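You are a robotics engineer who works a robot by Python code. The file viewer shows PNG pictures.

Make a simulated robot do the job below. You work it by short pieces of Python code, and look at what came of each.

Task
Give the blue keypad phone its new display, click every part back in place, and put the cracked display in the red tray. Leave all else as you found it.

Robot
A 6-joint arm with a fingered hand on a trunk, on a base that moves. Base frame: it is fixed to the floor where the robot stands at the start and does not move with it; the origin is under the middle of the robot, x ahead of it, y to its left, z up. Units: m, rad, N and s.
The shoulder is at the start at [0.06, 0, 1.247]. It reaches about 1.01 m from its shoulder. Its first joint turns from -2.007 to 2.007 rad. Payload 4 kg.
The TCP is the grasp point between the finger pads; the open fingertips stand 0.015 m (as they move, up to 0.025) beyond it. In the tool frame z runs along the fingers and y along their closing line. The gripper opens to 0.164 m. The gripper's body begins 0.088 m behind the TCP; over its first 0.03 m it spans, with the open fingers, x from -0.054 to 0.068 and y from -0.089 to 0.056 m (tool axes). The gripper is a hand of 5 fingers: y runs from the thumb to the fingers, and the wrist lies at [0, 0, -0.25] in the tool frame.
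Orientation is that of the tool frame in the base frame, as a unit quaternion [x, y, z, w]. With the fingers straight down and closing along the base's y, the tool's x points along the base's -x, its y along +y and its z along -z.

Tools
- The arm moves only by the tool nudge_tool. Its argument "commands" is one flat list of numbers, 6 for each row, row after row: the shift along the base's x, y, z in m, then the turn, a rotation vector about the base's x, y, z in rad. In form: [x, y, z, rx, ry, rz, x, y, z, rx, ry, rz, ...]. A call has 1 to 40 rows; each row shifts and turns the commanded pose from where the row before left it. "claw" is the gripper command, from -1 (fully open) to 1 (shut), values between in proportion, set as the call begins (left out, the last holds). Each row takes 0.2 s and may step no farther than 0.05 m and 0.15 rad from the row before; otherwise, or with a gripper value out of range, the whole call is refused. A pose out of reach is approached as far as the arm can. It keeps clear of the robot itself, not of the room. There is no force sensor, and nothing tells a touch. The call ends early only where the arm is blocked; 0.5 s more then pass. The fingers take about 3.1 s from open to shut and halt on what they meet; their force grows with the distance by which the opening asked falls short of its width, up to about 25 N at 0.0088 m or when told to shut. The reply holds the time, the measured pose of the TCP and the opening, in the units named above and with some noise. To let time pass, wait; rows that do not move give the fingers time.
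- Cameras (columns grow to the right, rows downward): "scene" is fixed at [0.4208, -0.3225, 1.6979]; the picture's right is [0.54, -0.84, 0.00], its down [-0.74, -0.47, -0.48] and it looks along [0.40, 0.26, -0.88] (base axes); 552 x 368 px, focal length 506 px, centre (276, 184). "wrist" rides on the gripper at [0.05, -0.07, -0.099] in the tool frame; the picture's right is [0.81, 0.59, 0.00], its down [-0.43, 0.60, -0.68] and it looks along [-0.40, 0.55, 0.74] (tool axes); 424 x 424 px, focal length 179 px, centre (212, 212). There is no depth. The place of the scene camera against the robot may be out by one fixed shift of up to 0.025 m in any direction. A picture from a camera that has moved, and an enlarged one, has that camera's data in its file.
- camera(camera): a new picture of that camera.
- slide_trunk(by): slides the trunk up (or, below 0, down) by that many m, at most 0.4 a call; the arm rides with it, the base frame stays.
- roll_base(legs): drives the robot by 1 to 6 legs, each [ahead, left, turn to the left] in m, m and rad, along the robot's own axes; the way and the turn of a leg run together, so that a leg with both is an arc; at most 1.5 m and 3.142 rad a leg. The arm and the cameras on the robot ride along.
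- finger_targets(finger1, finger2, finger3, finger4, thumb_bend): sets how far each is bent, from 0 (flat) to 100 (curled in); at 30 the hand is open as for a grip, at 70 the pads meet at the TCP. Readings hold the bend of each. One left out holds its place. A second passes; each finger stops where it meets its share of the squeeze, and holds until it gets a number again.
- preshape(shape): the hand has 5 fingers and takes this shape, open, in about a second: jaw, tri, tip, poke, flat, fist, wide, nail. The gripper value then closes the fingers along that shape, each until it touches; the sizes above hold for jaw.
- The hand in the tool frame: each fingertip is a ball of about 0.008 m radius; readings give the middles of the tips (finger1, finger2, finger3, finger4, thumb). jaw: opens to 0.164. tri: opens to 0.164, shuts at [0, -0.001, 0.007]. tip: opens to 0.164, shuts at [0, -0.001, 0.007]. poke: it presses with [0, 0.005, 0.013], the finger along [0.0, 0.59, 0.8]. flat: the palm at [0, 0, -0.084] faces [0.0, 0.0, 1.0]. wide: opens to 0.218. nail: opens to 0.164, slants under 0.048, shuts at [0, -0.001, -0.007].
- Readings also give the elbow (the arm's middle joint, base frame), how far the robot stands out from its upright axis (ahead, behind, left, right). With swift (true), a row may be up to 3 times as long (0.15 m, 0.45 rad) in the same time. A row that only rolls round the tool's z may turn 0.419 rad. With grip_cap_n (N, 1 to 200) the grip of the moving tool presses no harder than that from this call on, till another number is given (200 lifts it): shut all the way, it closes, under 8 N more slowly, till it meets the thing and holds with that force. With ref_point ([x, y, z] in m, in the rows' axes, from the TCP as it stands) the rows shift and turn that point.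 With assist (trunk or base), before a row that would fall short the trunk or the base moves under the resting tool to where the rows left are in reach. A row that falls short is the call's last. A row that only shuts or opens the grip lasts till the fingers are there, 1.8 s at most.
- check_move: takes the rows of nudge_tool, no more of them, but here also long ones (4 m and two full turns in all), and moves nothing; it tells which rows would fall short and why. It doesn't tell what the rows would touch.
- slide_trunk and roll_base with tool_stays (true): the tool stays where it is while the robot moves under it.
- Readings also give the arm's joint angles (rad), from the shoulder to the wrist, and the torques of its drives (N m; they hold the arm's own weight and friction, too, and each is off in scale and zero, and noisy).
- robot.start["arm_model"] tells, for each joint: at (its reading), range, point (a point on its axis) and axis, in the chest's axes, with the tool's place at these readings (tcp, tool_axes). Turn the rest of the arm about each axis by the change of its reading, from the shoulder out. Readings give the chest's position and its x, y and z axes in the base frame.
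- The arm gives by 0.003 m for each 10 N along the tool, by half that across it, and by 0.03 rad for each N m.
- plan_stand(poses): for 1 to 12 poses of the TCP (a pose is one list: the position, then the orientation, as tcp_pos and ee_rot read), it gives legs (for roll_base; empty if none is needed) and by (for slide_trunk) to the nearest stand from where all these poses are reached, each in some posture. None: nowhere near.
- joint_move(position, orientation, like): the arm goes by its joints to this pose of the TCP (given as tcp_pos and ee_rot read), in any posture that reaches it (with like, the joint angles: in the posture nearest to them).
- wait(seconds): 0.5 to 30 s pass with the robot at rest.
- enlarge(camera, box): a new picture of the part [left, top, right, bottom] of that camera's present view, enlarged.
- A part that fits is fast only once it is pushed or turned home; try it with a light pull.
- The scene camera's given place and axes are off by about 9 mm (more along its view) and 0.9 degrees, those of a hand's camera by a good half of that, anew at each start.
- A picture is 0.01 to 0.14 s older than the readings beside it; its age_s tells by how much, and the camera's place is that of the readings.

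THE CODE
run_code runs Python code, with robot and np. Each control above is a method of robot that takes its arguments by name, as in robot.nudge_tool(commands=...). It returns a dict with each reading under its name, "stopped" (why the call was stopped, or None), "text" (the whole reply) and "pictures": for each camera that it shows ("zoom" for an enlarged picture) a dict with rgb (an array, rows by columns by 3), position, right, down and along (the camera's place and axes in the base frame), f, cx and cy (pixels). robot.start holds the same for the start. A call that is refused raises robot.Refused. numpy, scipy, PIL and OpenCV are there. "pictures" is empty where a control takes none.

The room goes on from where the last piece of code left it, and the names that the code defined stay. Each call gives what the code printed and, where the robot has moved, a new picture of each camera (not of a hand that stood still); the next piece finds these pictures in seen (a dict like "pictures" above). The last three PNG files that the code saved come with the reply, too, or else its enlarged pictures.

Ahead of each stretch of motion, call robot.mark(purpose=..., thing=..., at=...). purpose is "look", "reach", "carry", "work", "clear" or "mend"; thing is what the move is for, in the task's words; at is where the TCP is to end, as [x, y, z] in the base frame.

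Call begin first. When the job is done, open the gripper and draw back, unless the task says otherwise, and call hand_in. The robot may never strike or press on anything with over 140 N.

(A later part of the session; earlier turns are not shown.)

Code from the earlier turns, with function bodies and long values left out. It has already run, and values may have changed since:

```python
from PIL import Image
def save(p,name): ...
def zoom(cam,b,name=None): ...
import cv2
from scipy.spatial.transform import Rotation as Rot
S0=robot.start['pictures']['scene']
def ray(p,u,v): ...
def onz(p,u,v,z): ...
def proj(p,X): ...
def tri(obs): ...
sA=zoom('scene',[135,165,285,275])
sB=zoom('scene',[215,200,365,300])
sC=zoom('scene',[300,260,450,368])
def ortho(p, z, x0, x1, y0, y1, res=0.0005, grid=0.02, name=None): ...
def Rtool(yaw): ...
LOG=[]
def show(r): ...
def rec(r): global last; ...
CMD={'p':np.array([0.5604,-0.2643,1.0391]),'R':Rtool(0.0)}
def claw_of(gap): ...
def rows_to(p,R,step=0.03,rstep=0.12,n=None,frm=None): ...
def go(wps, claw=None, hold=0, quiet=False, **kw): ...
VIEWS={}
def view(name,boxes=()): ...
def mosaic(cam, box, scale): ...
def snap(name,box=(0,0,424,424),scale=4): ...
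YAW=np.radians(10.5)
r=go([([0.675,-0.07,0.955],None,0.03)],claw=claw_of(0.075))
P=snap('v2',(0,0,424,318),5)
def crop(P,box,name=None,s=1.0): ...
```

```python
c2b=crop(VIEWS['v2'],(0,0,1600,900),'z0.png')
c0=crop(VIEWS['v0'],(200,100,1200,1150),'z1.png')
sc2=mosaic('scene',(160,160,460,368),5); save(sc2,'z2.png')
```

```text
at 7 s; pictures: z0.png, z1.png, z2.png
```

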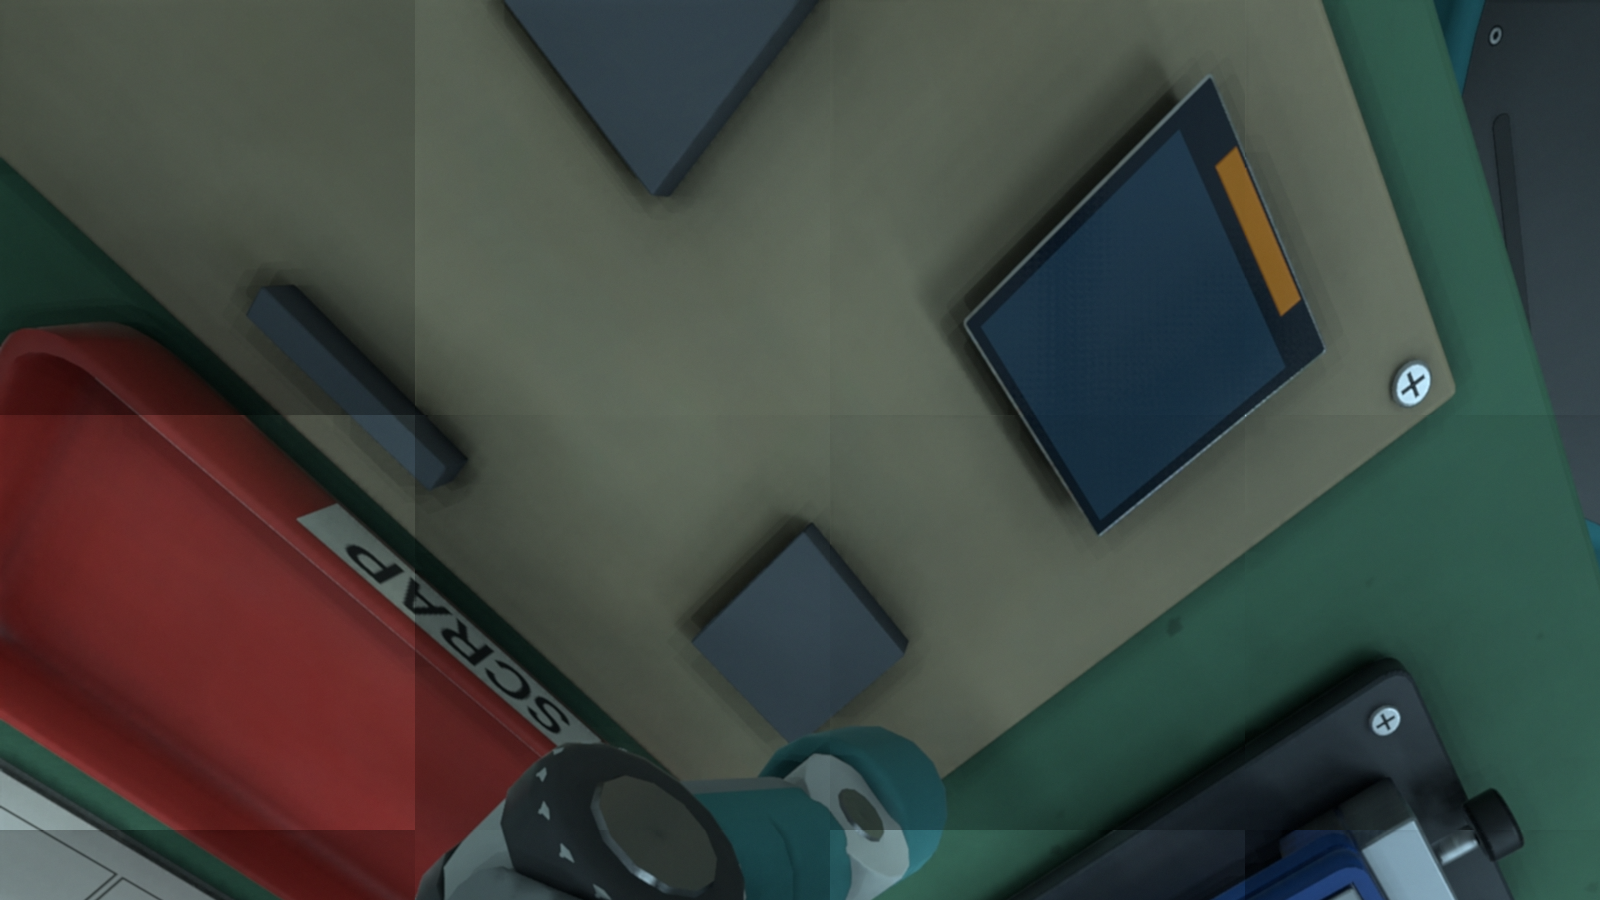

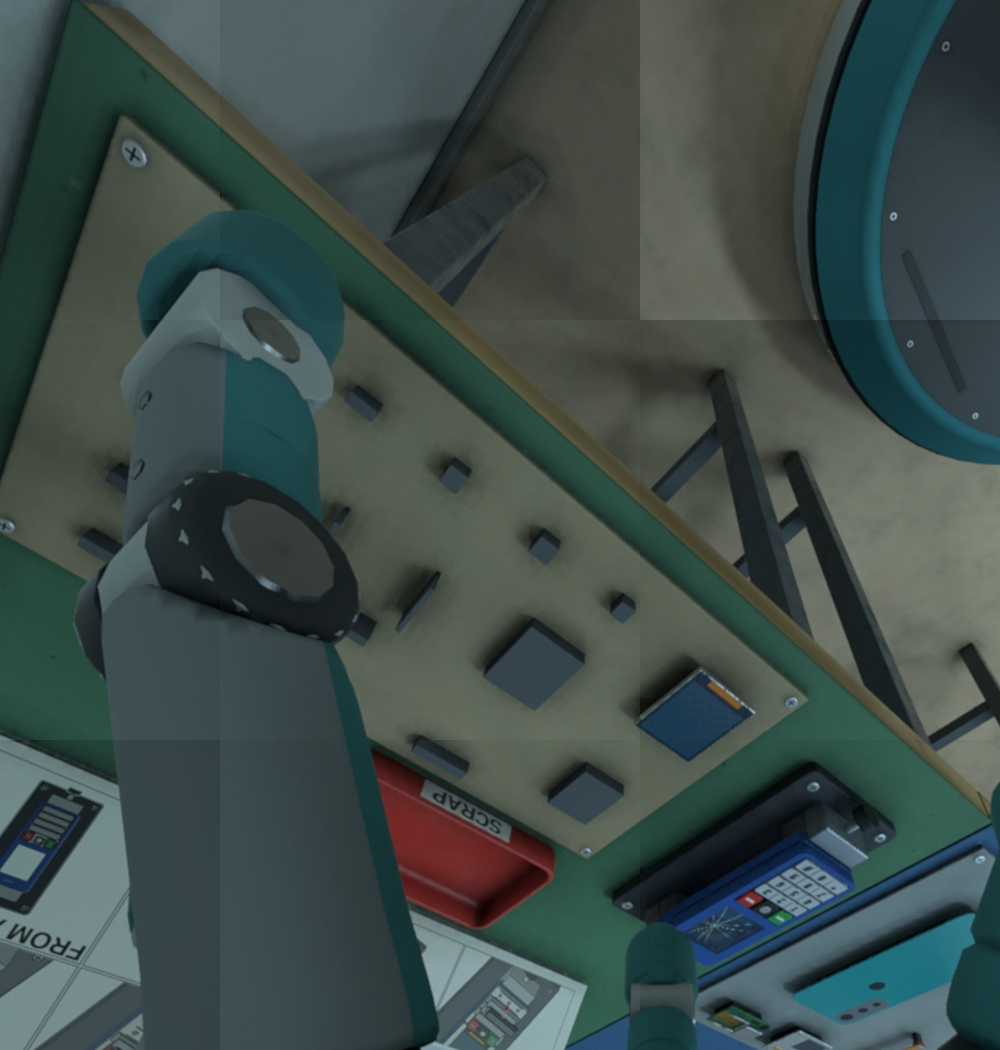

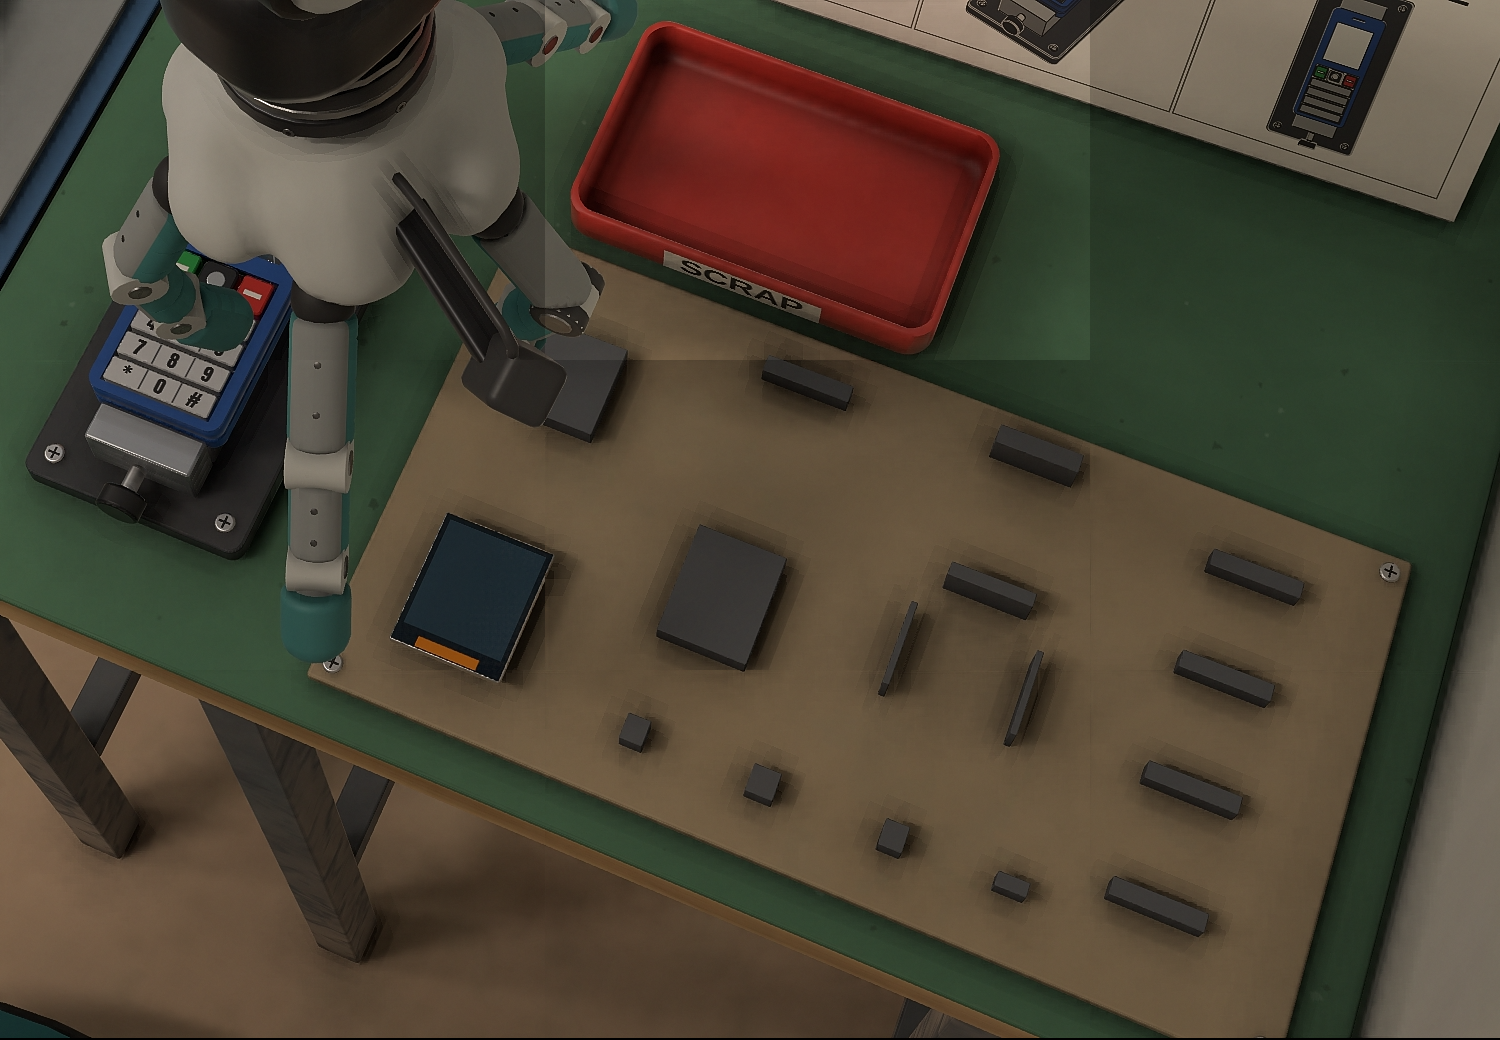

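```python
from scipy.optimize import least_squares
def camR(P): 
    M=np.stack([P['right'],P['down'],P['along']],1); u,s,vt=np.linalg.svd(M); return u@vt
def setpose(P,pos,M):
    Q=dict(P); Q['position']=np.array(pos); Q['right'],Q['down'],Q['along']=M[:,0],M[:,1],M[:,2]; return Q
# nominal mount
MN_p=np.array([0.05,-0.07,-0.099])
Rs=[(VIEWS[k]['cmd'][1].inv()*Rot.from_matrix(camR(VIEWS[k]))) for k in ['v0','v1','v2']]
MN_R=Rot.concatenate(Rs).mean()
print(MN_R.as_matrix().T)
for k in ['v0','v1','v2']:
    P=VIEWS[k]; print(k,P['cmd'][1].inv().apply(P['position']-P['cmd'][0]), P['cmd'][1].inv().apply(P['position']-P['read']['tcp_pos']))
OBS={} # view -> {pt:(u,v)}
OBS['v2']=dict(H1=(1385,720),H2=(1483,917),H3=(880,1034),M1=(1412,384),crack=(1078,1081),red=(1181,1004),green=(1237,1071),black=(1210,1039),Dnr=(1210,77),Dfr=(965,323),Dfl=(1100,534),Dnl=(1325,349))
OBS['v1']=dict(H1=(1115,825),H3=(828,960),M1=(1130,698),M2=(793,879),crack=(946,995),red=(1007,965),green=(1034,994),black=(1021,980),Dnr=(1042,621),Dfr=(924,692),Dfl=(976,760),Dnl=(1086,699))
OBS['v0']={k:(u+200,v+100) for k,(u,v) in dict(H1=(813,787),H2=(880,838),H3=(627,905),M1=(791,703),M2=(586,852),M3=(6,526),crack=(715,925),red=(750,900),green=(781,918),black=(766,909),Dnr=(699,670),Dfr=(638,720),Dfl=(688,760),Dnl=(755,712)).items()}
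SC={'sA':sA,'sB':sB,'sC':sC,'sc2':sc2}
OBS['sA']=dict(H1=(259,333),H2=(145,287),H3=(385,80),crack=(292,117),red=(278,179),green=(229,162),black=(253,171))
OBS['sB']=dict(M1=(42,341),M2=(185,35))
OBS['sc2']=dict(M3=(1390,572),Dfl=(448,514),Dfr=(553,555),Dnr=(499,680),Dnl=(391,636),H1=(225,523),H2=(54,453))
TIPOBS=[] # (view, image, tip point in the tool frame, (u,v), sigma px)
PTS={}
CAL={'mp':MN_p.copy(),'mR':MN_R,'sp':np.array(S0['position']),'sR':Rot.from_matrix(camR(S0))}
POSE={}
def getP(k):
    if k in SC: return setpose(SC[k],CAL['sp'],CAL['sR'].as_matrix())
    p,R=POSE.get(k,VIEWS[k]['cmd'])
    return setpose(VIEWS[k],p+R.apply(CAL['mp']),(R*CAL['mR']).as_matrix())
def prior_pose(k):
    P=VIEWS[k]
    R1=Rot.from_quat(P['read']['ee_rot']); p1=np.array(P['read']['tcp_pos'])
    R2=Rot.from_matrix(camR(P))*MN_R.inv(); p2=np.array(P['position'])-R1.apply(MN_p)
    return (p1+p2)/2,R1
def BA(verbose=True,extra=None,sig=1.0):
    wv=[k for k in OBS if k not in SC]
    cnt={}
    for k in OBS:
        for n in OBS[k]: cnt.setdefault(n,[]).append(k)
    names=[n for n in cnt if len(set('s' if k in SC else k for k in cnt[n]))>=2]
    for n in names:
        if n not in PTS: PTS[n]=tri([(getP(k),*OBS[k][n]) for k in cnt[n]])[0]
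    pri={k:prior_pose(k) for k in wv}
    sR0=Rot.from_matrix(camR(S0))
    x0=np.concatenate([CAL['mp']-MN_p,(MN_R.inv()*CAL['mR']).as_rotvec(),CAL['sp']-S0['position'],(sR0.inv()*CAL['sR']).as_rotvec()]+[np.zeros(6) for k in wv]+[PTS[n] for n in names])
    def unpack(x):
        CAL['mp']=MN_p+x[:3];CAL['mR']=MN_R*Rot.from_rotvec(x[3:6]);CAL['sp']=S0['position']+x[6:9];CAL['sR']=sR0*Rot.from_rotvec(x[9:12])
        for i,k in enumerate(wv):
            d=x[12+6*i:18+6*i];POSE[k]=(pri[k][0]+d[:3],Rot.from_rotvec(d[3:])*pri[k][1])
        o=12+6*len(wv)
        for i,n in enumerate(names): PTS[n]=x[o+3*i:o+3*i+3].copy()
    def f(x):
        unpack(x); res=[x[:3]/0.003,x[3:6]/0.007,x[6:9]/0.015,x[9:12]/0.012]
        for i,k in enumerate(wv):
            d=x[12+6*i:18+6*i]; res+=[d[:3]/0.0007,d[3:]/0.0015]
        Ps={k:getP(k) for k in OBS}
        for k in OBS:
            ns=[n for n in OBS[k] if n in names]
            if ns: res.append(((proj(Ps[k],np.array([PTS[n] for n in ns]))-np.array([OBS[k][n] for n in ns]))/sig).ravel())
        for k,img,T,uv,s in TIPOBS:
            X=POSE[k][0]+POSE[k][1].apply(T); res.append((proj(Ps[img],X)-uv)/s)
        if extra: res.append(np.asarray(extra()))
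        return np.concatenate(res)
    s=least_squares(f,x0,x_scale=0.001,loss='soft_l1',f_scale=2.0); unpack(s.x)
    if verbose:
        cov=np.linalg.pinv(s.jac.T@s.jac); sd=np.sqrt(np.diag(cov))
        print('cost',s.cost,'n',len(s.fun),'mount mm',np.round(s.x[:3]*1e3,2),'+-',np.round(sd[:3]*1e3,2),'rot',np.round(s.x[3:6],4),'+-',np.round(sd[3:6],4))
        print('scene',np.round(s.x[6:12],4))
        for i,k in enumerate(wv): print(k,'pose-cmd mm',np.round((POSE[k][0]-VIEWS[k]['cmd'][0])*1e3,2),'rot',np.round((POSE[k][1]*VIEWS[k]['cmd'][1].inv()).as_rotvec(),4),'rms',np.round(np.sqrt(np.mean([np.sum((proj(getP(k),PTS[n])-OBS[k][n])**2) for n in OBS[k] if n in names])),2))
        for k,img,T,uv,s_ in TIPOBS: print('tip',k,img,np.round(proj(getP(img),POSE[k][0]+POSE[k][1].apply(T))-uv,1))
    return s
BA()
for n in PTS: print(n,np.round(PTS[n],4))
```

```text
[[ 0.80863556  0.58830858 -0.00124393]
 [-0.43303399  0.59377526 -0.67816849]
 [-0.39823373  0.54892982  0.7349054 ]]
v0 [ 0.0494 -0.0708 -0.0982] [ 0.0494 -0.0708 -0.0982]
v1 [ 0.0515344  -0.07008213 -0.0991    ] [ 0.05108303 -0.07148793 -0.0999    ]
v2 [ 0.05056556 -0.06924467 -0.1       ] [ 0.05229177 -0.06922984 -0.1002    ]
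cost 23.37030987704929 n 138 mount mm [ 1.3  -1.07 -0.62] +- [2.88 2.88 2.99] rot [-0.0034 -0.0022  0.0044] +- [0.0042 0.0045 0.006 ]
scene [ 0.0013  0.0168 -0.0181  0.0033 -0.0014 -0.0052]
v2 pose-cmd mm [-0.2   0.77  0.26] rot [0.0024 0.0004 0.0008] rms 0.62
v1 pose-cmd mm [-0.23  0.01  0.04] rot [ 0.0022 -0.0003  0.0006] rms 0.94
v0 pose-cmd mm [ 0.02 -0.07 -0.51] rot [-0.0004  0.0023  0.0003] rms 1.34
H1 [ 0.6059 -0.0429  0.8547]
H2 [0.5937 0.0217 0.8552]
H3 [ 0.7622 -0.0125  0.8534]
M1 [ 0.5873 -0.1011  0.8495]
crack [0.7059 0.0062 0.8815]
red [ 0.6703 -0.0116  0.8873]
green [0.665  0.0159 0.8872]
black [0.6676 0.0023 0.8872]
Dnr [ 0.61   -0.1533  0.8611]
Dfr [ 0.6561 -0.1446  0.8594]
Dfl [ 0.6487 -0.1061  0.8591]
Dnl [ 0.6027 -0.115   0.8602]
M2 [ 0.7516 -0.0702  0.8493]
M3 [ 0.8087 -0.3856  0.8511]
at 7 s; pictures: none, as the robot has not moved
```

```python
def draw_sphere(im,P,C,r,col=(255,255,0),off=(0,0),s=1.0):
    o=np.array(P['position']);d=C-o;L=np.linalg.norm(d);d/=L
    a=np.cross(d,[0,0,1.]);a/=np.linalg.norm(a);b=np.cross(d,a)
    rr=r*np.sqrt(1-(r/L)**2);c=C-d*r*r/L
    t=np.linspace(0,2*np.pi,60)
    uv=(proj(P,c+rr*(np.outer(np.cos(t),a)+np.outer(np.sin(t),b)))-off)*s-0.5
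    cv2.polylines(im,[np.round(uv*16).astype(np.int32)],True,col,1,cv2.LINE_AA,4)
def bright(im,g=0.7): return (255*(im/255.)**g).astype(np.uint8)
def tiptiles(k,img=None,tips=(1,2,4),h=130,s=1.5,r=0.008):
    P=getP(img or k);p,R=POSE.get(k,VIEWS[k]['cmd']);T=np.array(VIEWS[k]['read']['fingertips']);out=[]
    for i in tips:
        C=p+R.apply(T[i]);u,v=proj(P,C);x0,y0=int(u-h),int(v-h)
        M=np.array([[s,0,-x0*s+0.5*s-0.5],[0,s,-y0*s+0.5*s-0.5]])
        im=bright(cv2.warpAffine(P['rgb'],M,(int(2*h*s),int(2*h*s)),flags=cv2.INTER_CUBIC))
        draw_sphere(im,P,C,r,off=(x0,y0),s=s);cv2.putText(im,f'{k} {i} {x0},{y0}',(3,12),0,0.45,(255,255,0),1);out.append(im)
    return np.hstack(out)
Image.fromarray(np.vstack([tiptiles('v2'),tiptiles('v1'),tiptiles('v2','sc2',(0,1,4))])).save('z0.png')
```

```text
at 7 s; pictures: z0.png
```

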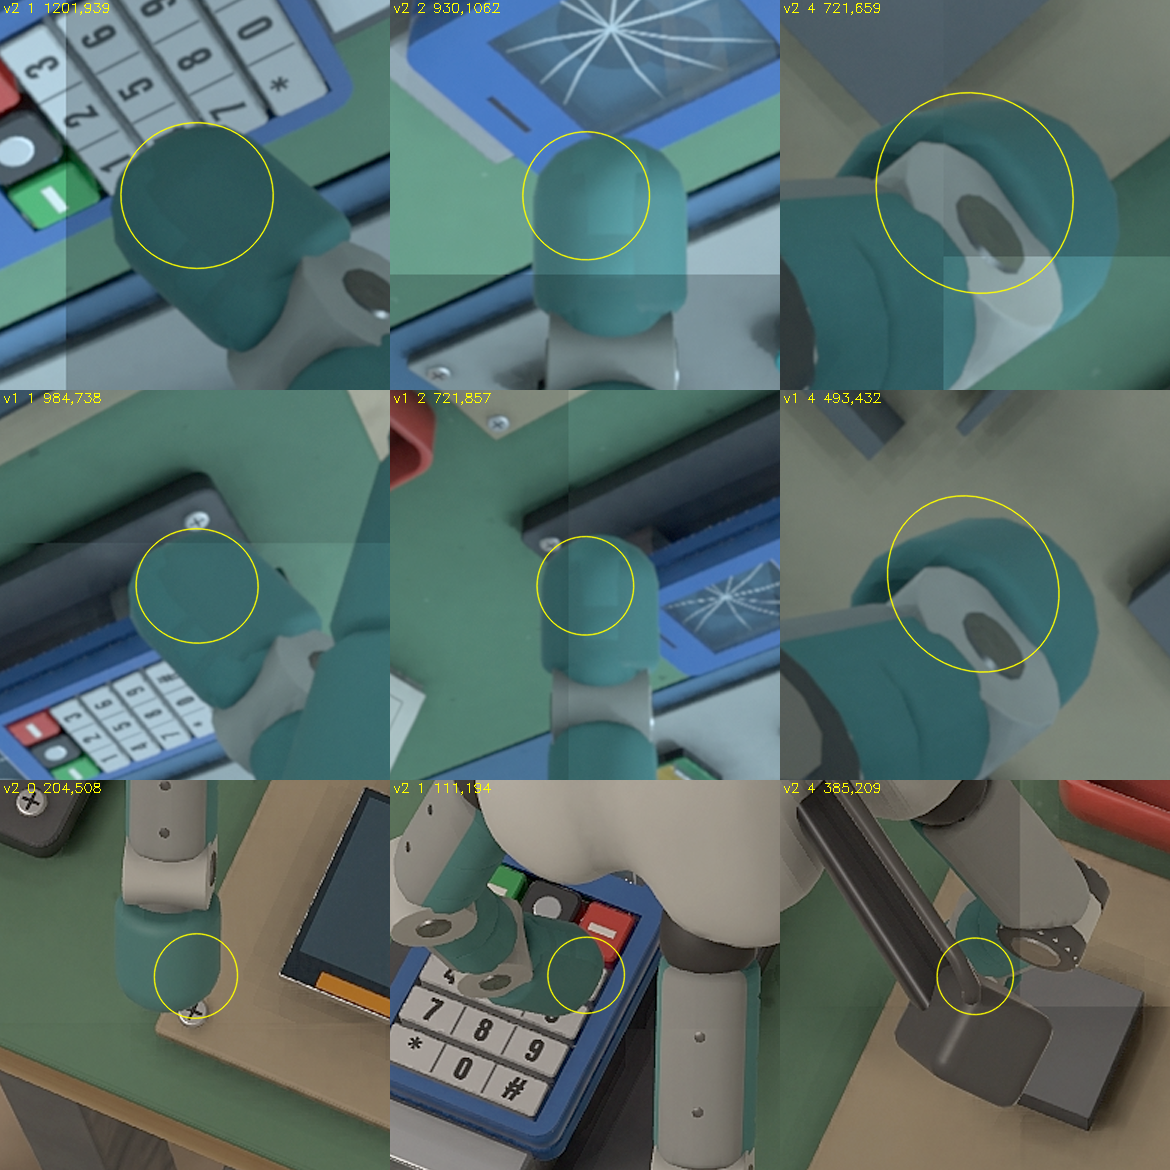

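```python
def tip(k,i): return np.array(VIEWS[k]['read']['fingertips'][i])
TIPOBS[:]=[('v2','v2',tip('v2',2),np.array([1076.7,1198]),np.array([1.5,8])),
 ('v1','v1',tip('v1',2),np.array([861,990]),np.array([1.5,8])),
 ('v2','v2',tip('v2',1),np.array([1201+205/1.5,939+210/1.5]),np.array([8,8])),
 ('v2','sc2',tip('v2',0),np.array([315.3,633]),np.array([2,5])),
 ('v2','sc2',tip('v2',1),np.array([111+172/1.5,194+192/1.5]),np.array([5,4]))]
BA()
for n in PTS: print(n,np.round(PTS[n],4))
def orthoF(P,z,c,yaw,hl,hw,res=0.0001,name=None,grid=0.005,g=0.75):
    # top view about c; up = along yaw (a), left = b
    a=np.array([np.cos(yaw),np.sin(yaw),0]);b=np.array([-np.sin(yaw),np.cos(yaw),0])
    A,B=np.meshgrid(hl-(np.arange(int(round(2*hl/res)))+0.5)*res,hw-(np.arange(int(round(2*hw/res)))+0.5)*res,indexing='ij')
    X=np.array([c[0],c[1],z])+A[...,None]*a+B[...,None]*b
    uv=proj(P,X).astype(np.float32)
    im=cv2.remap(np.ascontiguousarray(P['rgb']),uv[...,0]-0.5,uv[...,1]-0.5,cv2.INTER_CUBIC)
    if g!=1: im=bright(im,g)
    if grid:
        for t in np.arange(-int(hl/grid),int(hl/grid)+1)*grid:
            r_=int(round((hl-t)/res)); cv2.line(im,(0,r_),(8,r_),(255,255,0),1); cv2.putText(im,'%g'%round(t*1e3,1),(10,r_+4),0,0.35,(255,255,0),1)
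        for t in np.arange(-int(hw/grid),int(hw/grid)+1)*grid:
            c_=int(round((hw-t)/res)); cv2.line(im,(c_,0),(c_,8),(255,255,0),1); cv2.putText(im,'%g'%round(t*1e3,1),(c_-8,20),0,0.35,(255,255,0),1)
    if name: Image.fromarray(im).save(name)
    return im
d=PTS['H3']-PTS['H1']; YP=np.arctan2(d[1],d[0]); print(np.degrees(YP))
CH=(PTS['H2']+PTS['H3'])/2; print(CH)
Image.fromarray(np.hstack([orthoF(getP(k),PTS['black'][2]-0.0015,CH,YP,0.075,0.04,0.000125) for k in ['v2','sA']])).save('z0.png')
```

```text
cost 26.714340298782506 n 148 mount mm [ 1.62 -6.19 -2.46] +- [1.16 1.21 1.66] rot [-0.0041 -0.0037  0.0008] +- [0.0041 0.0044 0.0052]
scene [ 0.0033  0.009  -0.0152  0.0035 -0.0046 -0.0061]
v2 pose-cmd mm [-0.53  0.86  0.27] rot [0.0022 0.0004 0.0006] rms 0.63
v1 pose-cmd mm [-0.48 -0.02  0.07] rot [ 0.0023 -0.0002  0.0006] rms 0.96
v0 pose-cmd mm [ 0.4  -0.13 -0.55] rot [-0.0004  0.002   0.0002] rms 1.33
tip v2 v2 [-0.9  0.1]
tip v1 v1 [1.6 1. ]
tip v2 v2 [3.9 1.6]
tip v2 sc2 [1.4 0.6]
tip v2 sc2 [ 1.2 -1. ]
H1 [ 0.6067 -0.0479  0.8559]
H2 [0.5943 0.017  0.8562]
H3 [ 0.7631 -0.0174  0.8553]
M1 [ 0.5882 -0.1062  0.8508]
crack [0.7067 0.0014 0.8831]
red [ 0.671  -0.0165  0.8889]
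green [0.6657 0.0111 0.8887]
black [ 0.6683 -0.0025  0.8887]
Dnr [ 0.6109 -0.1586  0.8626]
Dfr [ 0.6571 -0.1497  0.861 ]
Dfl [ 0.6496 -0.1112  0.8606]
Dnl [ 0.6035 -0.1202  0.8616]
M2 [ 0.7525 -0.0752  0.8513]
M3 [ 0.8093 -0.3906  0.8545]
11.048302225185182
[ 6.78724615e-01 -1.95286963e-04  8.55778682e-01]
at 7 s; pictures: z0.png
```

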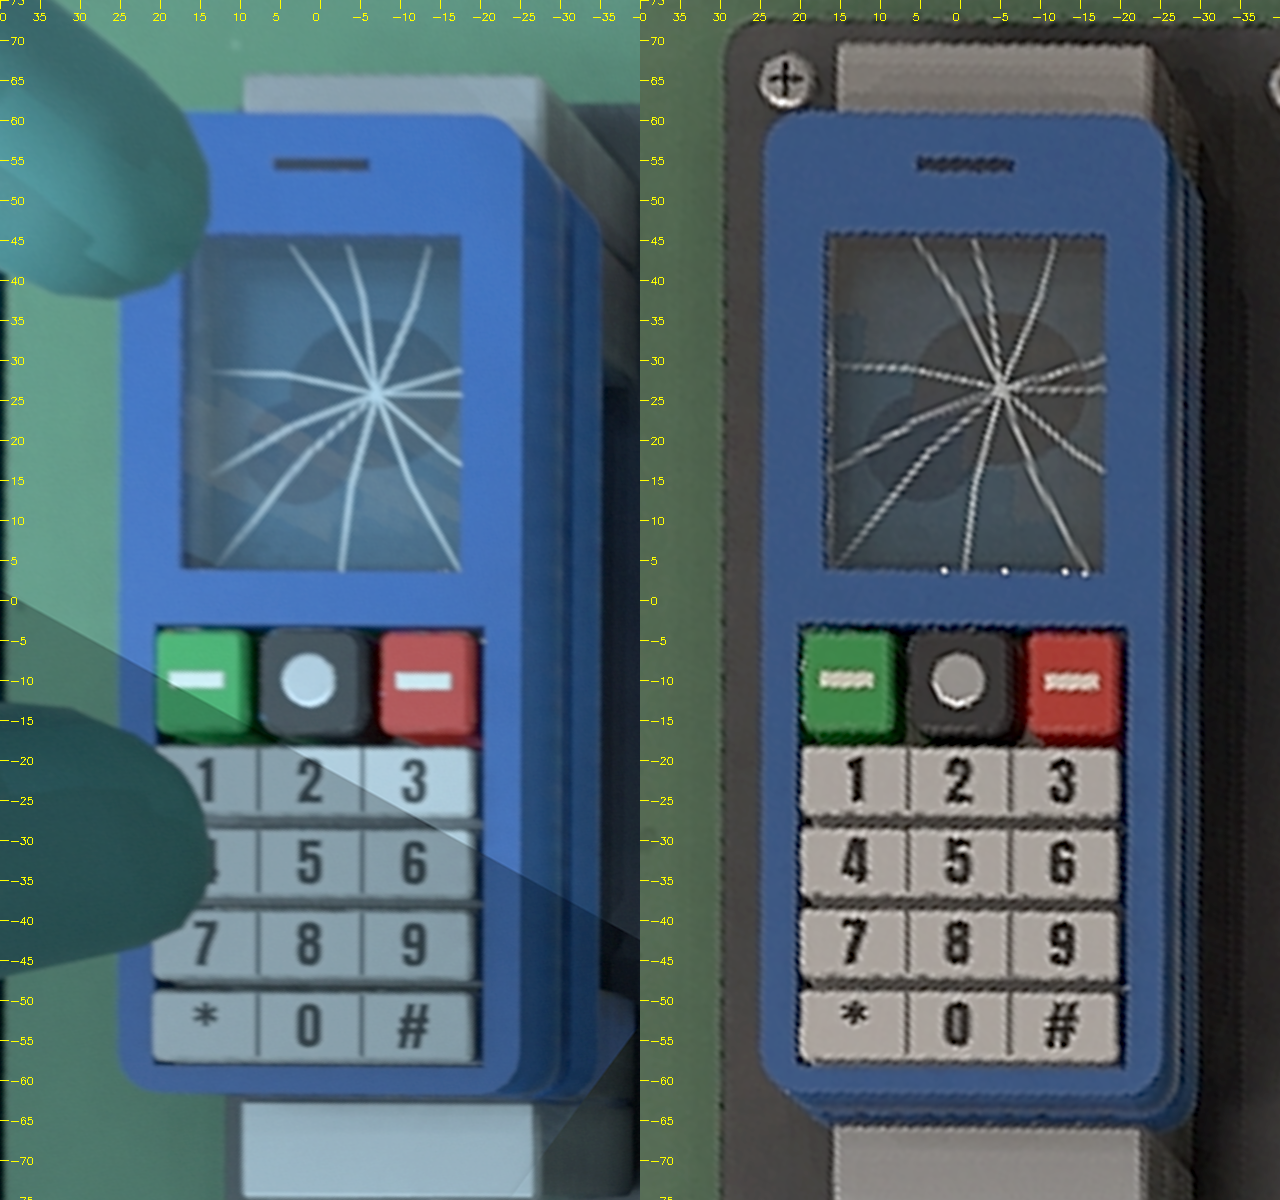

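```python
YP=np.radians(11.0)
ea=np.array([np.cos(YP),np.sin(YP),0]);eb=np.array([-np.sin(YP),np.cos(YP),0]);ez=np.array([0,0,1.])
pc=np.array([CH[0],CH[1],0])
r=go([(pc+0.0035*eb-0.012*eb+0.932*ez,Rtool(YP),0.03),(pc+0.0035*eb+0.915*ez,None,0.02)])
P=snap('v3',(20,20,400,330),6)
c3=crop(P,(500,400,1900,1500),'z0.png')
```

```text
t 8.7 tcp [0.6787, 0.0042, 0.9135] rot [-0.096, 0.995, 0.001, -0.001] gap 0.0751 stopped None
 tips [[0.1132, -0.0367, -0.0102], [0.0276, 0.0373, 0.0071], [-0.0275, 0.0369, 0.0074], [-0.1131, -0.0366, -0.0116], [0.0001, -0.045, 0.0056]] bend [0.0, 52.0, 52.0, 0.0, 51.0]
 q [-0.005, 0.635, 0.0, 2.035, 0.003, 0.473, -1.759] tau [0.54, -20.69, -0.62, -5.47, -0.05, -0.01, 0.1] chest [0.1599, 0.0008, 1.2466] base [0.1594, 0.001, 0.001]
 cmd [0.6781 0.0032 0.915 ] err mm [ 0.6  1.  -1.5] rot err [0.0018 0.0022 0.0004]
at 9 s; pictures: scene, wrist, z0.png
```

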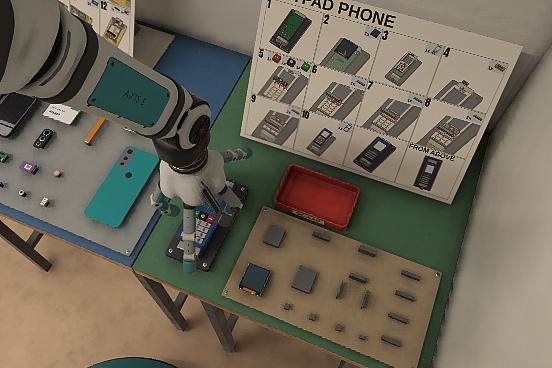

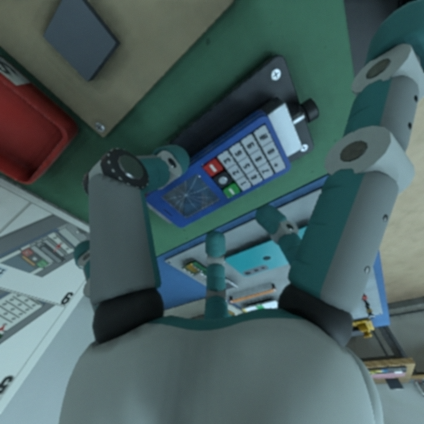

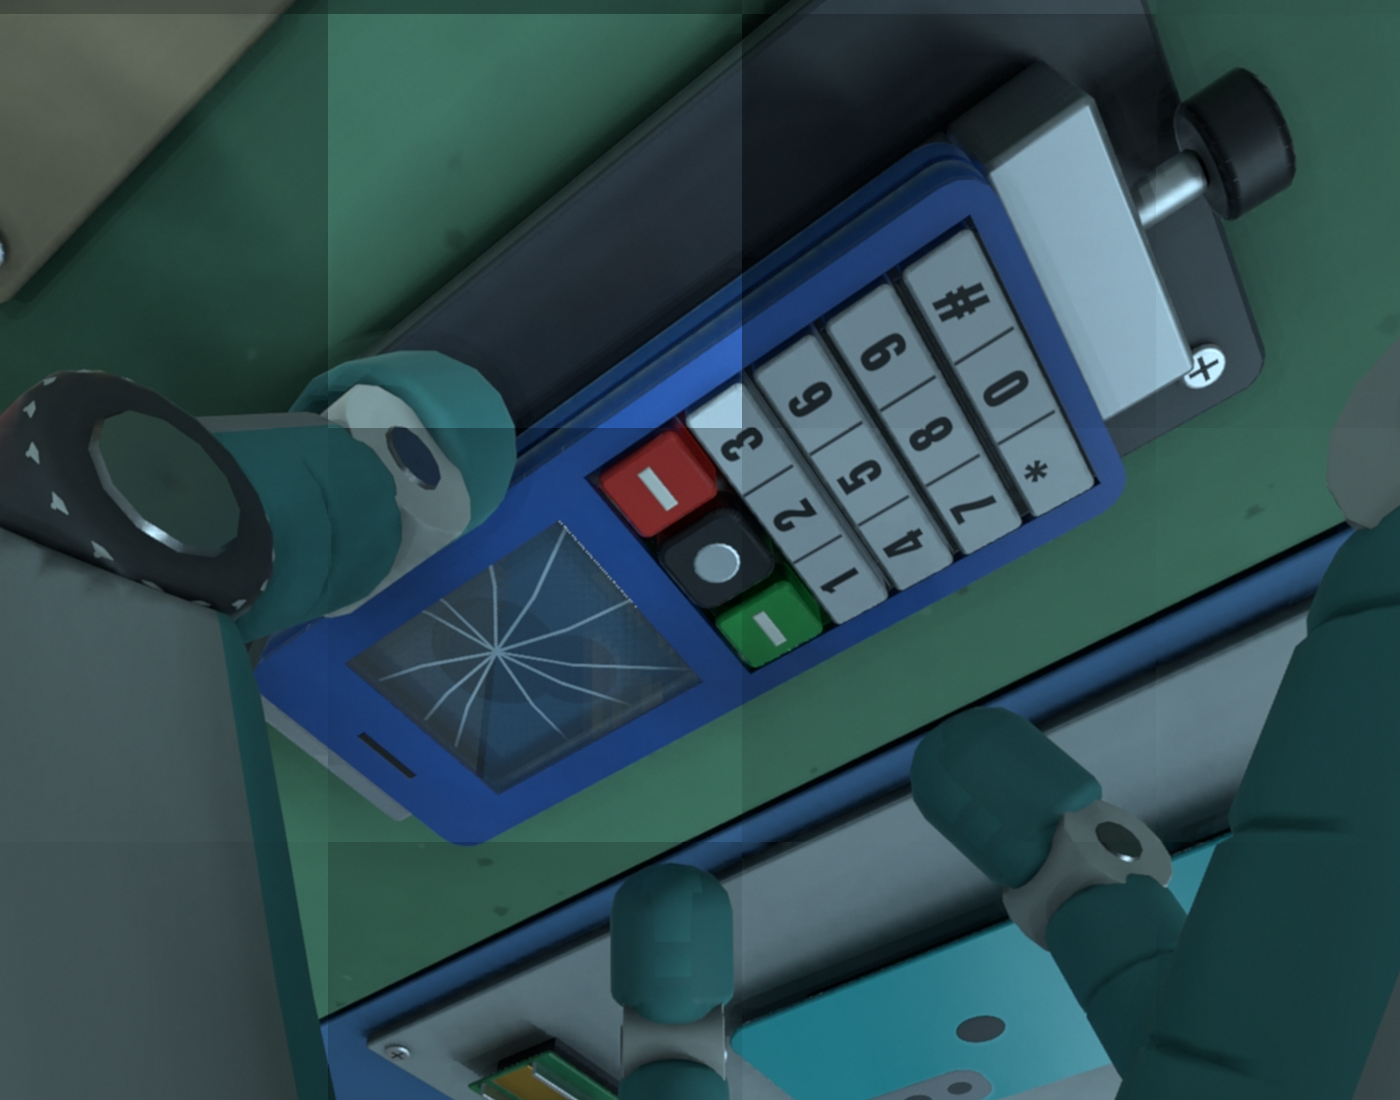

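```python
FEAT={} # name -> (ref view, (u,v) there, half size m)
def gray(im): return cv2.cvtColor(im,cv2.COLOR_RGB2GRAY).astype(np.float32)
def match(n,k,P=None,search=0.003,res=0.0001):
    rv,uv,h=FEAT[n]; Pr=getP(rv); z=PTS[n][2]
    Xr=onz(Pr,uv[0],uv[1],z)
    P=P or getP(k)
    T=gray(orthoF(Pr,z,Xr,YP,h,h,res,grid=0,g=1)); I=gray(orthoF(P,z,PTS[n],YP,h+search,h+search,res,grid=0,g=1))
    T=cv2.GaussianBlur(T,(0,0),1.5);I=cv2.GaussianBlur(I,(0,0),1.5)
    m=cv2.matchTemplate(I,T,cv2.TM_CCOEFF_NORMED); i,j=np.unravel_index(np.argmax(m),m.shape); sc=m[i,j]
    if not(0<i<m.shape[0]-1 and 0<j<m.shape[1]-1): return None,0
    di=0.5*(m[i-1,j]-m[i+1,j])/(m[i-1,j]-2*m[i,j]+m[i+1,j]); dj=0.5*(m[i,j-1]-m[i,j+1])/(m[i,j-1]-2*m[i,j]+m[i,j+1])
    X=PTS[n]+ea*(search-(i+di)*res)+eb*(search-(j+dj)*res)
    return proj(P,X),float(sc)
def autoobs(k,names,thr=0.85,search=0.003,pr=True):
    OBS.setdefault(k,{}); out=[]
    for n in names:
        if FEAT[n][0]==k: OBS[k][n]=tuple(FEAT[n][1]); continue
        P=getP(k); u,v=proj(P,PTS[n]); H,W=P['rgb'].shape[:2]
        if (PTS[n]-P['position'])@P['along']<0.02 or not(15<u<W-15 and 15<v<H-15): continue
        uv,sc=match(n,k,search=search)
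        if uv is not None and sc>thr: OBS[k][n]=tuple(uv); out.append(f'{n}:{sc:.2f}')
    if pr: print(k,' '.join(out))
def addfeat(n,k,uv,z,h):
    FEAT[n]=(k,np.array(uv,float),h)
    if n not in PTS: PTS[n]=onz(getP(k),uv[0],uv[1],z)
o=np.array([500,400])
for n,uv,z,h in [('red',(657,489),.8887,.0042),('green',(769,629),.8887,.0042),('black',(717,563),.8887,.0045),('crack',(497,652),.883,.005),
  ('k3',(742,442),.8885,.004),('k2',(794,514),.8885,.004),('k1',(840,579),.8885,.004),('k6',(810,398),.8885,.004),('k5',(859,476),.8885,.004),('k9',(883,352),.8885,.004),('k8',(930,433),.8885,.004),('k7',(972,507),.8885,.004),('kh',(960,301),.8885,.004),('k0',(1006,388),.8885,.004),('ks',(1037,470),.8885,.004),
  ('slot',(387,755),.887,.0072),('Wfr',(346,663),.887,.002),('Wnl',(703,682),.887,.002),('Kfr',(584,477),.887,.0012),('Knr',(971,214),.887,.0012)]:
    addfeat(n,'v3',o+uv,z,h)
addfeat('H1','v2',OBS['v2']['H1'],0,0.0035);addfeat('H2','v2',OBS['v2']['H2'],0,0.003);addfeat('H3','v2',OBS['v2']['H3'],0,0.0035);addfeat('M1','v2',OBS['v2']['M1'],0,0.004);addfeat('M2','v1',OBS['v1']['M2'],0,0.004)
for k in ['v3','v2','v1','v0','sA','sB','sc2']: autoobs(k,list(FEAT),thr=0.82)
for k in ['v0','v1','sc2']:
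    for n in ['Dnr','Dfr','Dfl','Dnl']: OBS[k].pop(n,None)
def level():
    z=lambda n:PTS[n][2]
    return [(z('M1')-z('M2'))/1e-4,(z('M1')-z('M3'))/3e-4,(z('H1')-z('H2'))/1e-4,(z('H1')-z('H3'))/1e-4,(z('red')-z('green'))/1e-4,(z('k3')-z('kh'))/1e-4,(z('k3')-z('k1'))/1e-4]
TIPOBS.append(('v3','v3',tip('v3',2),np.array([500+672,400+864+51.]),np.array([1.5,9])))
BA(extra=level)
for n in PTS: print(n,np.round(PTS[n],4),np.round([(PTS[n]-pc)@ea*1e3,(PTS[n]-pc)@eb*1e3],1))
```

```text
v3 H1:0.97
v2 red:0.99 green:0.91 black:0.99 crack:0.94 k3:0.86 k2:0.84 k6:0.98 k5:0.99 k9:0.99 k8:0.98 kh:0.99 k0:0.99 ks:0.99 slot:0.97 Wfr:0.88 Wnl:0.85 Kfr:0.97 Knr:0.96
v1 red:0.95 green:0.95 black:0.95 k3:0.83 k2:0.88 k1:0.90 k6:0.92 k5:0.91 k9:0.92 k8:0.89 k7:0.93 ks:0.91 Wfr:0.83 Kfr:0.93 Knr:0.83 H1:0.90 H3:0.88 M1:0.93
v0 red:0.88 green:0.89 black:0.91 k1:0.83 k6:0.84 k5:0.83 k9:0.86 k8:0.84 k7:0.83 kh:0.85 k0:0.82 ks:0.94 Kfr:0.92 Knr:0.93 H3:0.83 M2:0.94
sA red:0.98 green:0.98 black:0.98 crack:0.90 k3:0.86 k2:0.96 k1:0.97 k6:0.97 k5:0.95 k9:0.97 k8:0.97 k7:0.97 kh:0.96 k0:0.97 ks:0.96 slot:0.94 Wfr:0.90 Kfr:0.98 Knr:0.96 H1:0.88 H2:0.83 H3:0.90
sB 
sc2 red:0.97 black:0.83 k9:0.99 k8:0.98 k7:0.98 kh:0.98 k0:0.99 ks:0.96 Kfr:0.99 Knr:0.96 H1:0.86 H2:0.83
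cost 16.866019768803433 n 297 mount mm [ 1.98 -6.64 -3.05] +- [0.97 1.08 1.55] rot [-0.0034 -0.0041  0.0025] +- [0.0027 0.0029 0.004 ]
scene [ 0.0069  0.011  -0.0103 -0.0028 -0.0044 -0.0069]
v2 pose-cmd mm [-0.22  0.89  0.26] rot [0.0017 0.0005 0.0006] rms 0.27
v1 pose-cmd mm [-0.33  0.32 -0.02] rot [ 0.0021 -0.0002  0.0005] rms 0.91
v0 pose-cmd mm [ 0.21 -0.38 -0.67] rot [0.0002 0.0019 0.0002] rms 0.34
v3 pose-cmd mm [-0.18  0.8  -0.63] rot [0.0019 0.0022 0.0004] rms 0.18
tip v2 v2 [-0.4  0.3]
tip v1 v1 [2.  0.9]
tip v2 v2 [2.7 1.9]
tip v2 sc2 [1.2 1.6]
tip v2 sc2 [ 1.3 -0. ]
tip v3 v3 [-0.5  2.9]
H1 [ 0.6066 -0.0485  0.8564] [-80.  -33.7]
H2 [0.5942 0.0166 0.8564] [-79.8  32.6]
H3 [ 0.7627 -0.0186  0.8564] [ 78.9 -34.1]
M1 [ 0.588  -0.1067  0.8513] [-109.3  -87.3]
crack [0.7071 0.0013 0.883 ] [28.2 -3.9]
red [ 0.6711 -0.0167  0.8891] [-10.6 -14.8]
green [0.666  0.011  0.8891] [-10.4  13.4]
black [ 0.6684 -0.0028  0.8892] [-10.6  -0.6]
Dnr [ 0.6109 -0.1586  0.8626] [ -96.8 -142.5]
Dfr [ 0.6571 -0.1497  0.861 ] [ -49.8 -142.7]
Dfl [ 0.6496 -0.1112  0.8606] [ -49.7 -103.4]
Dnl [ 0.6035 -0.1202  0.8616] [ -96.7 -103.4]
M2 [ 0.7526 -0.0757  0.8513] [ 58.1 -88.2]
M3 [ 0.8118 -0.3922  0.8513] [  55.8 -410.2]
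k3 [ 0.6585 -0.018   0.889 ] [-23.3 -13.7]
k2 [ 0.6561 -0.0054  0.8891] [-23.2  -0.8]
k1 [0.6538 0.0072 0.889 ] [-23.  12.]
k6 [ 0.6486 -0.0199  0.889 ] [-33.3 -13.6]
k5 [ 0.6464 -0.0071  0.889 ] [-33.   -0.6]
k9 [ 0.6387 -0.0216  0.889 ] [-43.3 -13.4]
k8 [ 0.6364 -0.009   0.889 ] [-43.2  -0.5]
k7 [0.6342 0.0039 0.889 ] [-43.   12.5]
kh [ 0.6288 -0.0236  0.889 ] [-53.4 -13.5]
k0 [ 0.6263 -0.0107  0.8889] [-53.5  -0.3]
ks [0.6252 0.0021 0.8889] [-52.1  12.5]
slot [0.7322 0.0091 0.8876] [54.3 -1.1]
Wfr [ 0.7263 -0.0099  0.8883] [ 44.8 -18.6]
Wnl [0.6798 0.0188 0.8855] [ 4.6 18.4]
Kfr [ 0.6793 -0.0219  0.8881] [ -3.6 -21.4]
Knr [ 0.6251 -0.0318  0.8873] [-58.7 -20.8]
at 9 s; pictures: none, as the robot has not moved
```

```python
def rect(P,c,u,v,hu,hv,res=0.0001,grid=0.005,g=0.7,lab=(0,0)):
    # plane through c, u = picture's right, v = picture's up
    V,U=np.meshgrid(hv-(np.arange(int(round(2*hv/res)))+0.5)*res,-hu+(np.arange(int(round(2*hu/res)))+0.5)*res,indexing='ij')
    uv=proj(P,c+U[...,None]*u+V[...,None]*v).astype(np.float32)
    im=bright(cv2.remap(np.ascontiguousarray(P['rgb']),uv[...,0]-0.5,uv[...,1]-0.5,cv2.INTER_CUBIC),g)
    if grid:
        for t in np.arange(-int(hv/grid),int(hv/grid)+1)*grid:
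            r_=int(round((hv-t)/res)); cv2.line(im,(0,r_),(8,r_),(255,255,0),1); cv2.putText(im,'%g'%round(t*1e3+lab[1],1),(10,r_+4),0,0.35,(255,255,0),1)
        for t in np.arange(-int(hu/grid),int(hu/grid)+1)*grid:
            c_=int(round((hu+t)/res)); cv2.line(im,(c_,0),(c_,8),(255,255,0),1); cv2.putText(im,'%g'%round(t*1e3+lab[0],1),(c_-8,20),0,0.35,(255,255,0),1)
    return im
d=PTS['H3']-PTS['H1']; print(np.degrees(np.arctan2(d[1],d[0])))
d=PTS['M2']-PTS['M1']; print(np.degrees(np.arctan2(d[1],d[0])))
ims=[rect(getP(k),pc-0.0258*eb+0.880*ez,ea,ez,0.07,0.012,0.0001,0.002,0.6,(0,880)) for k in ['v2','v1']]
Image.fromarray(np.vstack(ims)).save('z0.png')
Image.fromarray(np.hstack([orthoF(getP(k),0.8876,pc,YP,0.068,0.036,0.000125) for k in ['v3','v2']])).save('z1.png')
```

```text
10.830120774638933
10.677089116362286
at 9 s; pictures: z0.png, z1.png
```

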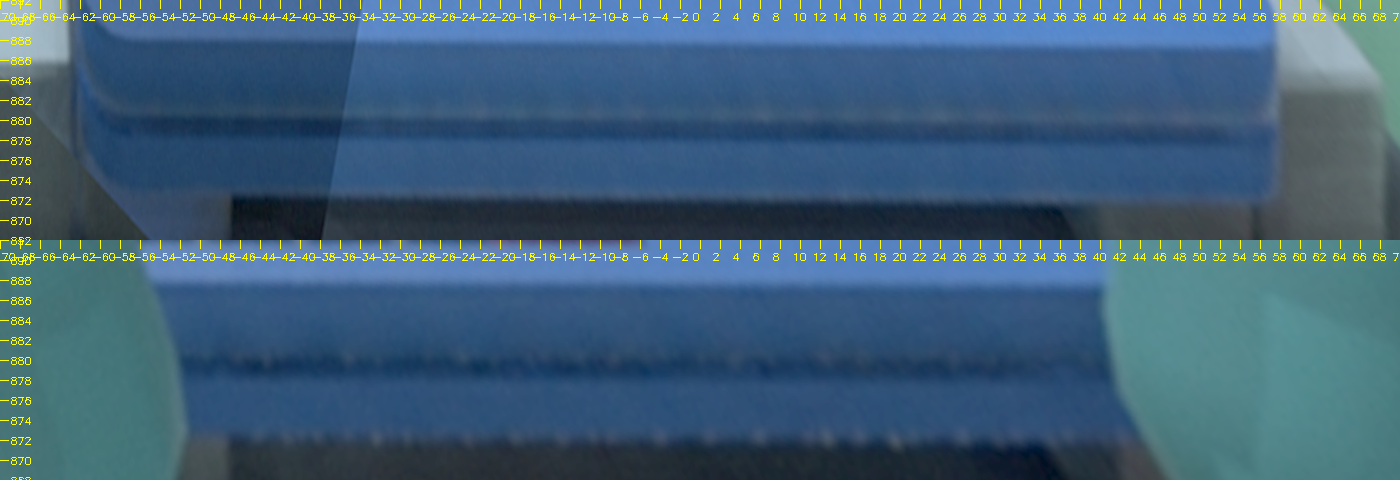

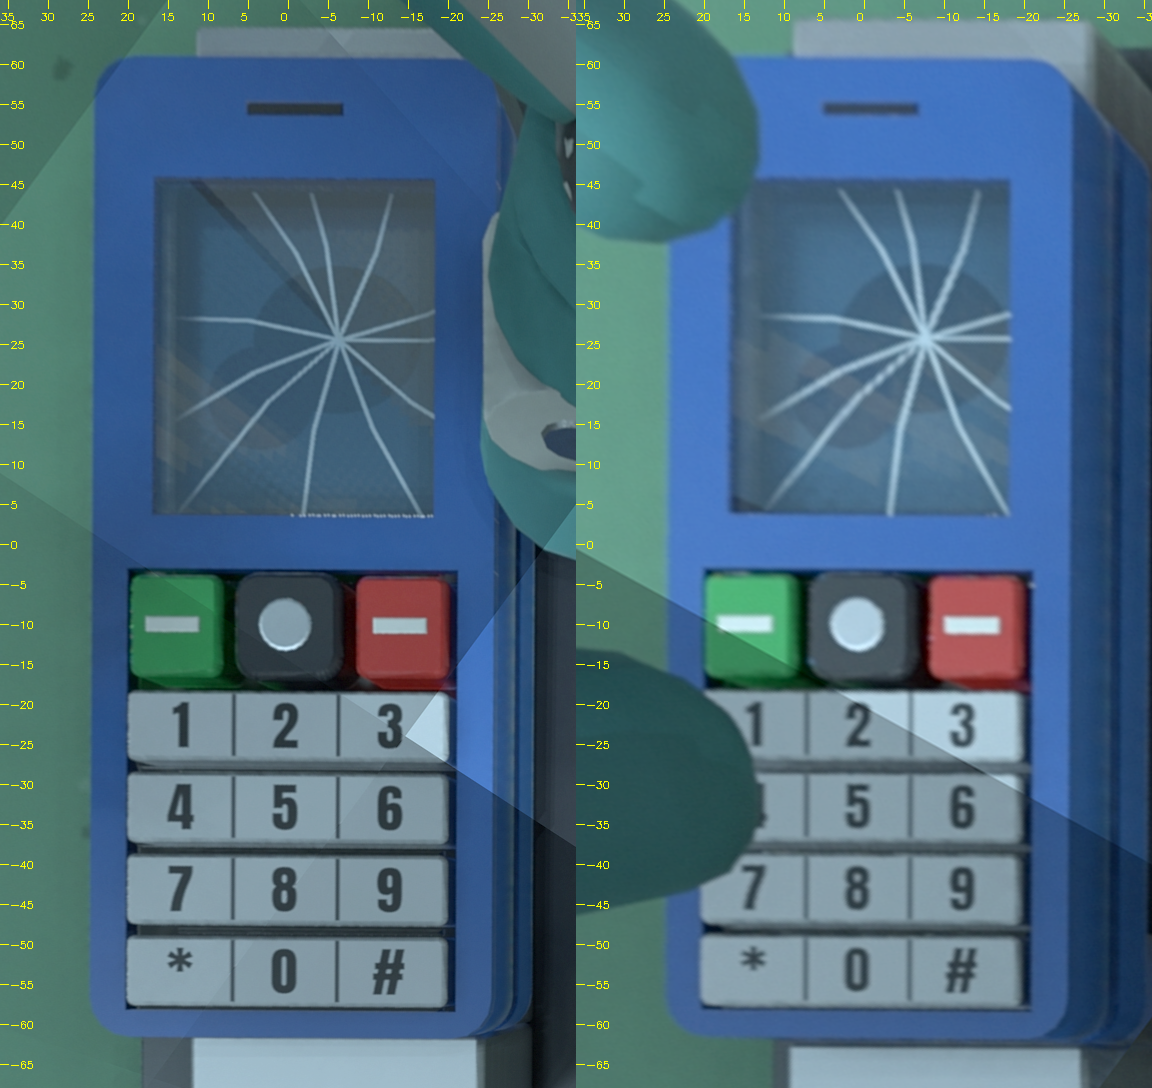

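```python
PC=pc-0.0003*ea-0.00065*eb
YP=np.radians(10.7)
ea=np.array([np.cos(YP),np.sin(YP),0]);eb=np.array([-np.sin(YP),np.cos(YP),0])
def W(a,b,z): return PC+a*1e-3*ea+b*1e-3*eb+z*1e-3*ez
def L(X): X=np.asarray(X); return np.round(np.array([(X-PC)@ea,(X-PC)@eb,X[2]])*1e3,2)
def top(k,z,a,b,ha,hb,res=0.0002,grid=0.01,g=0.7,P=None): return rect(P or getP(k),W(a,b,z),-eb,ea,hb*1e-3,ha*1e-3,res,grid,g,(-b,a))
Image.fromarray(np.vstack([top(k,859.5,-10,-245,90,150,0.00025) for k in ['v1','sc2']])).save('z0.png')
```

```text
at 9 s; pictures: z0.png
```

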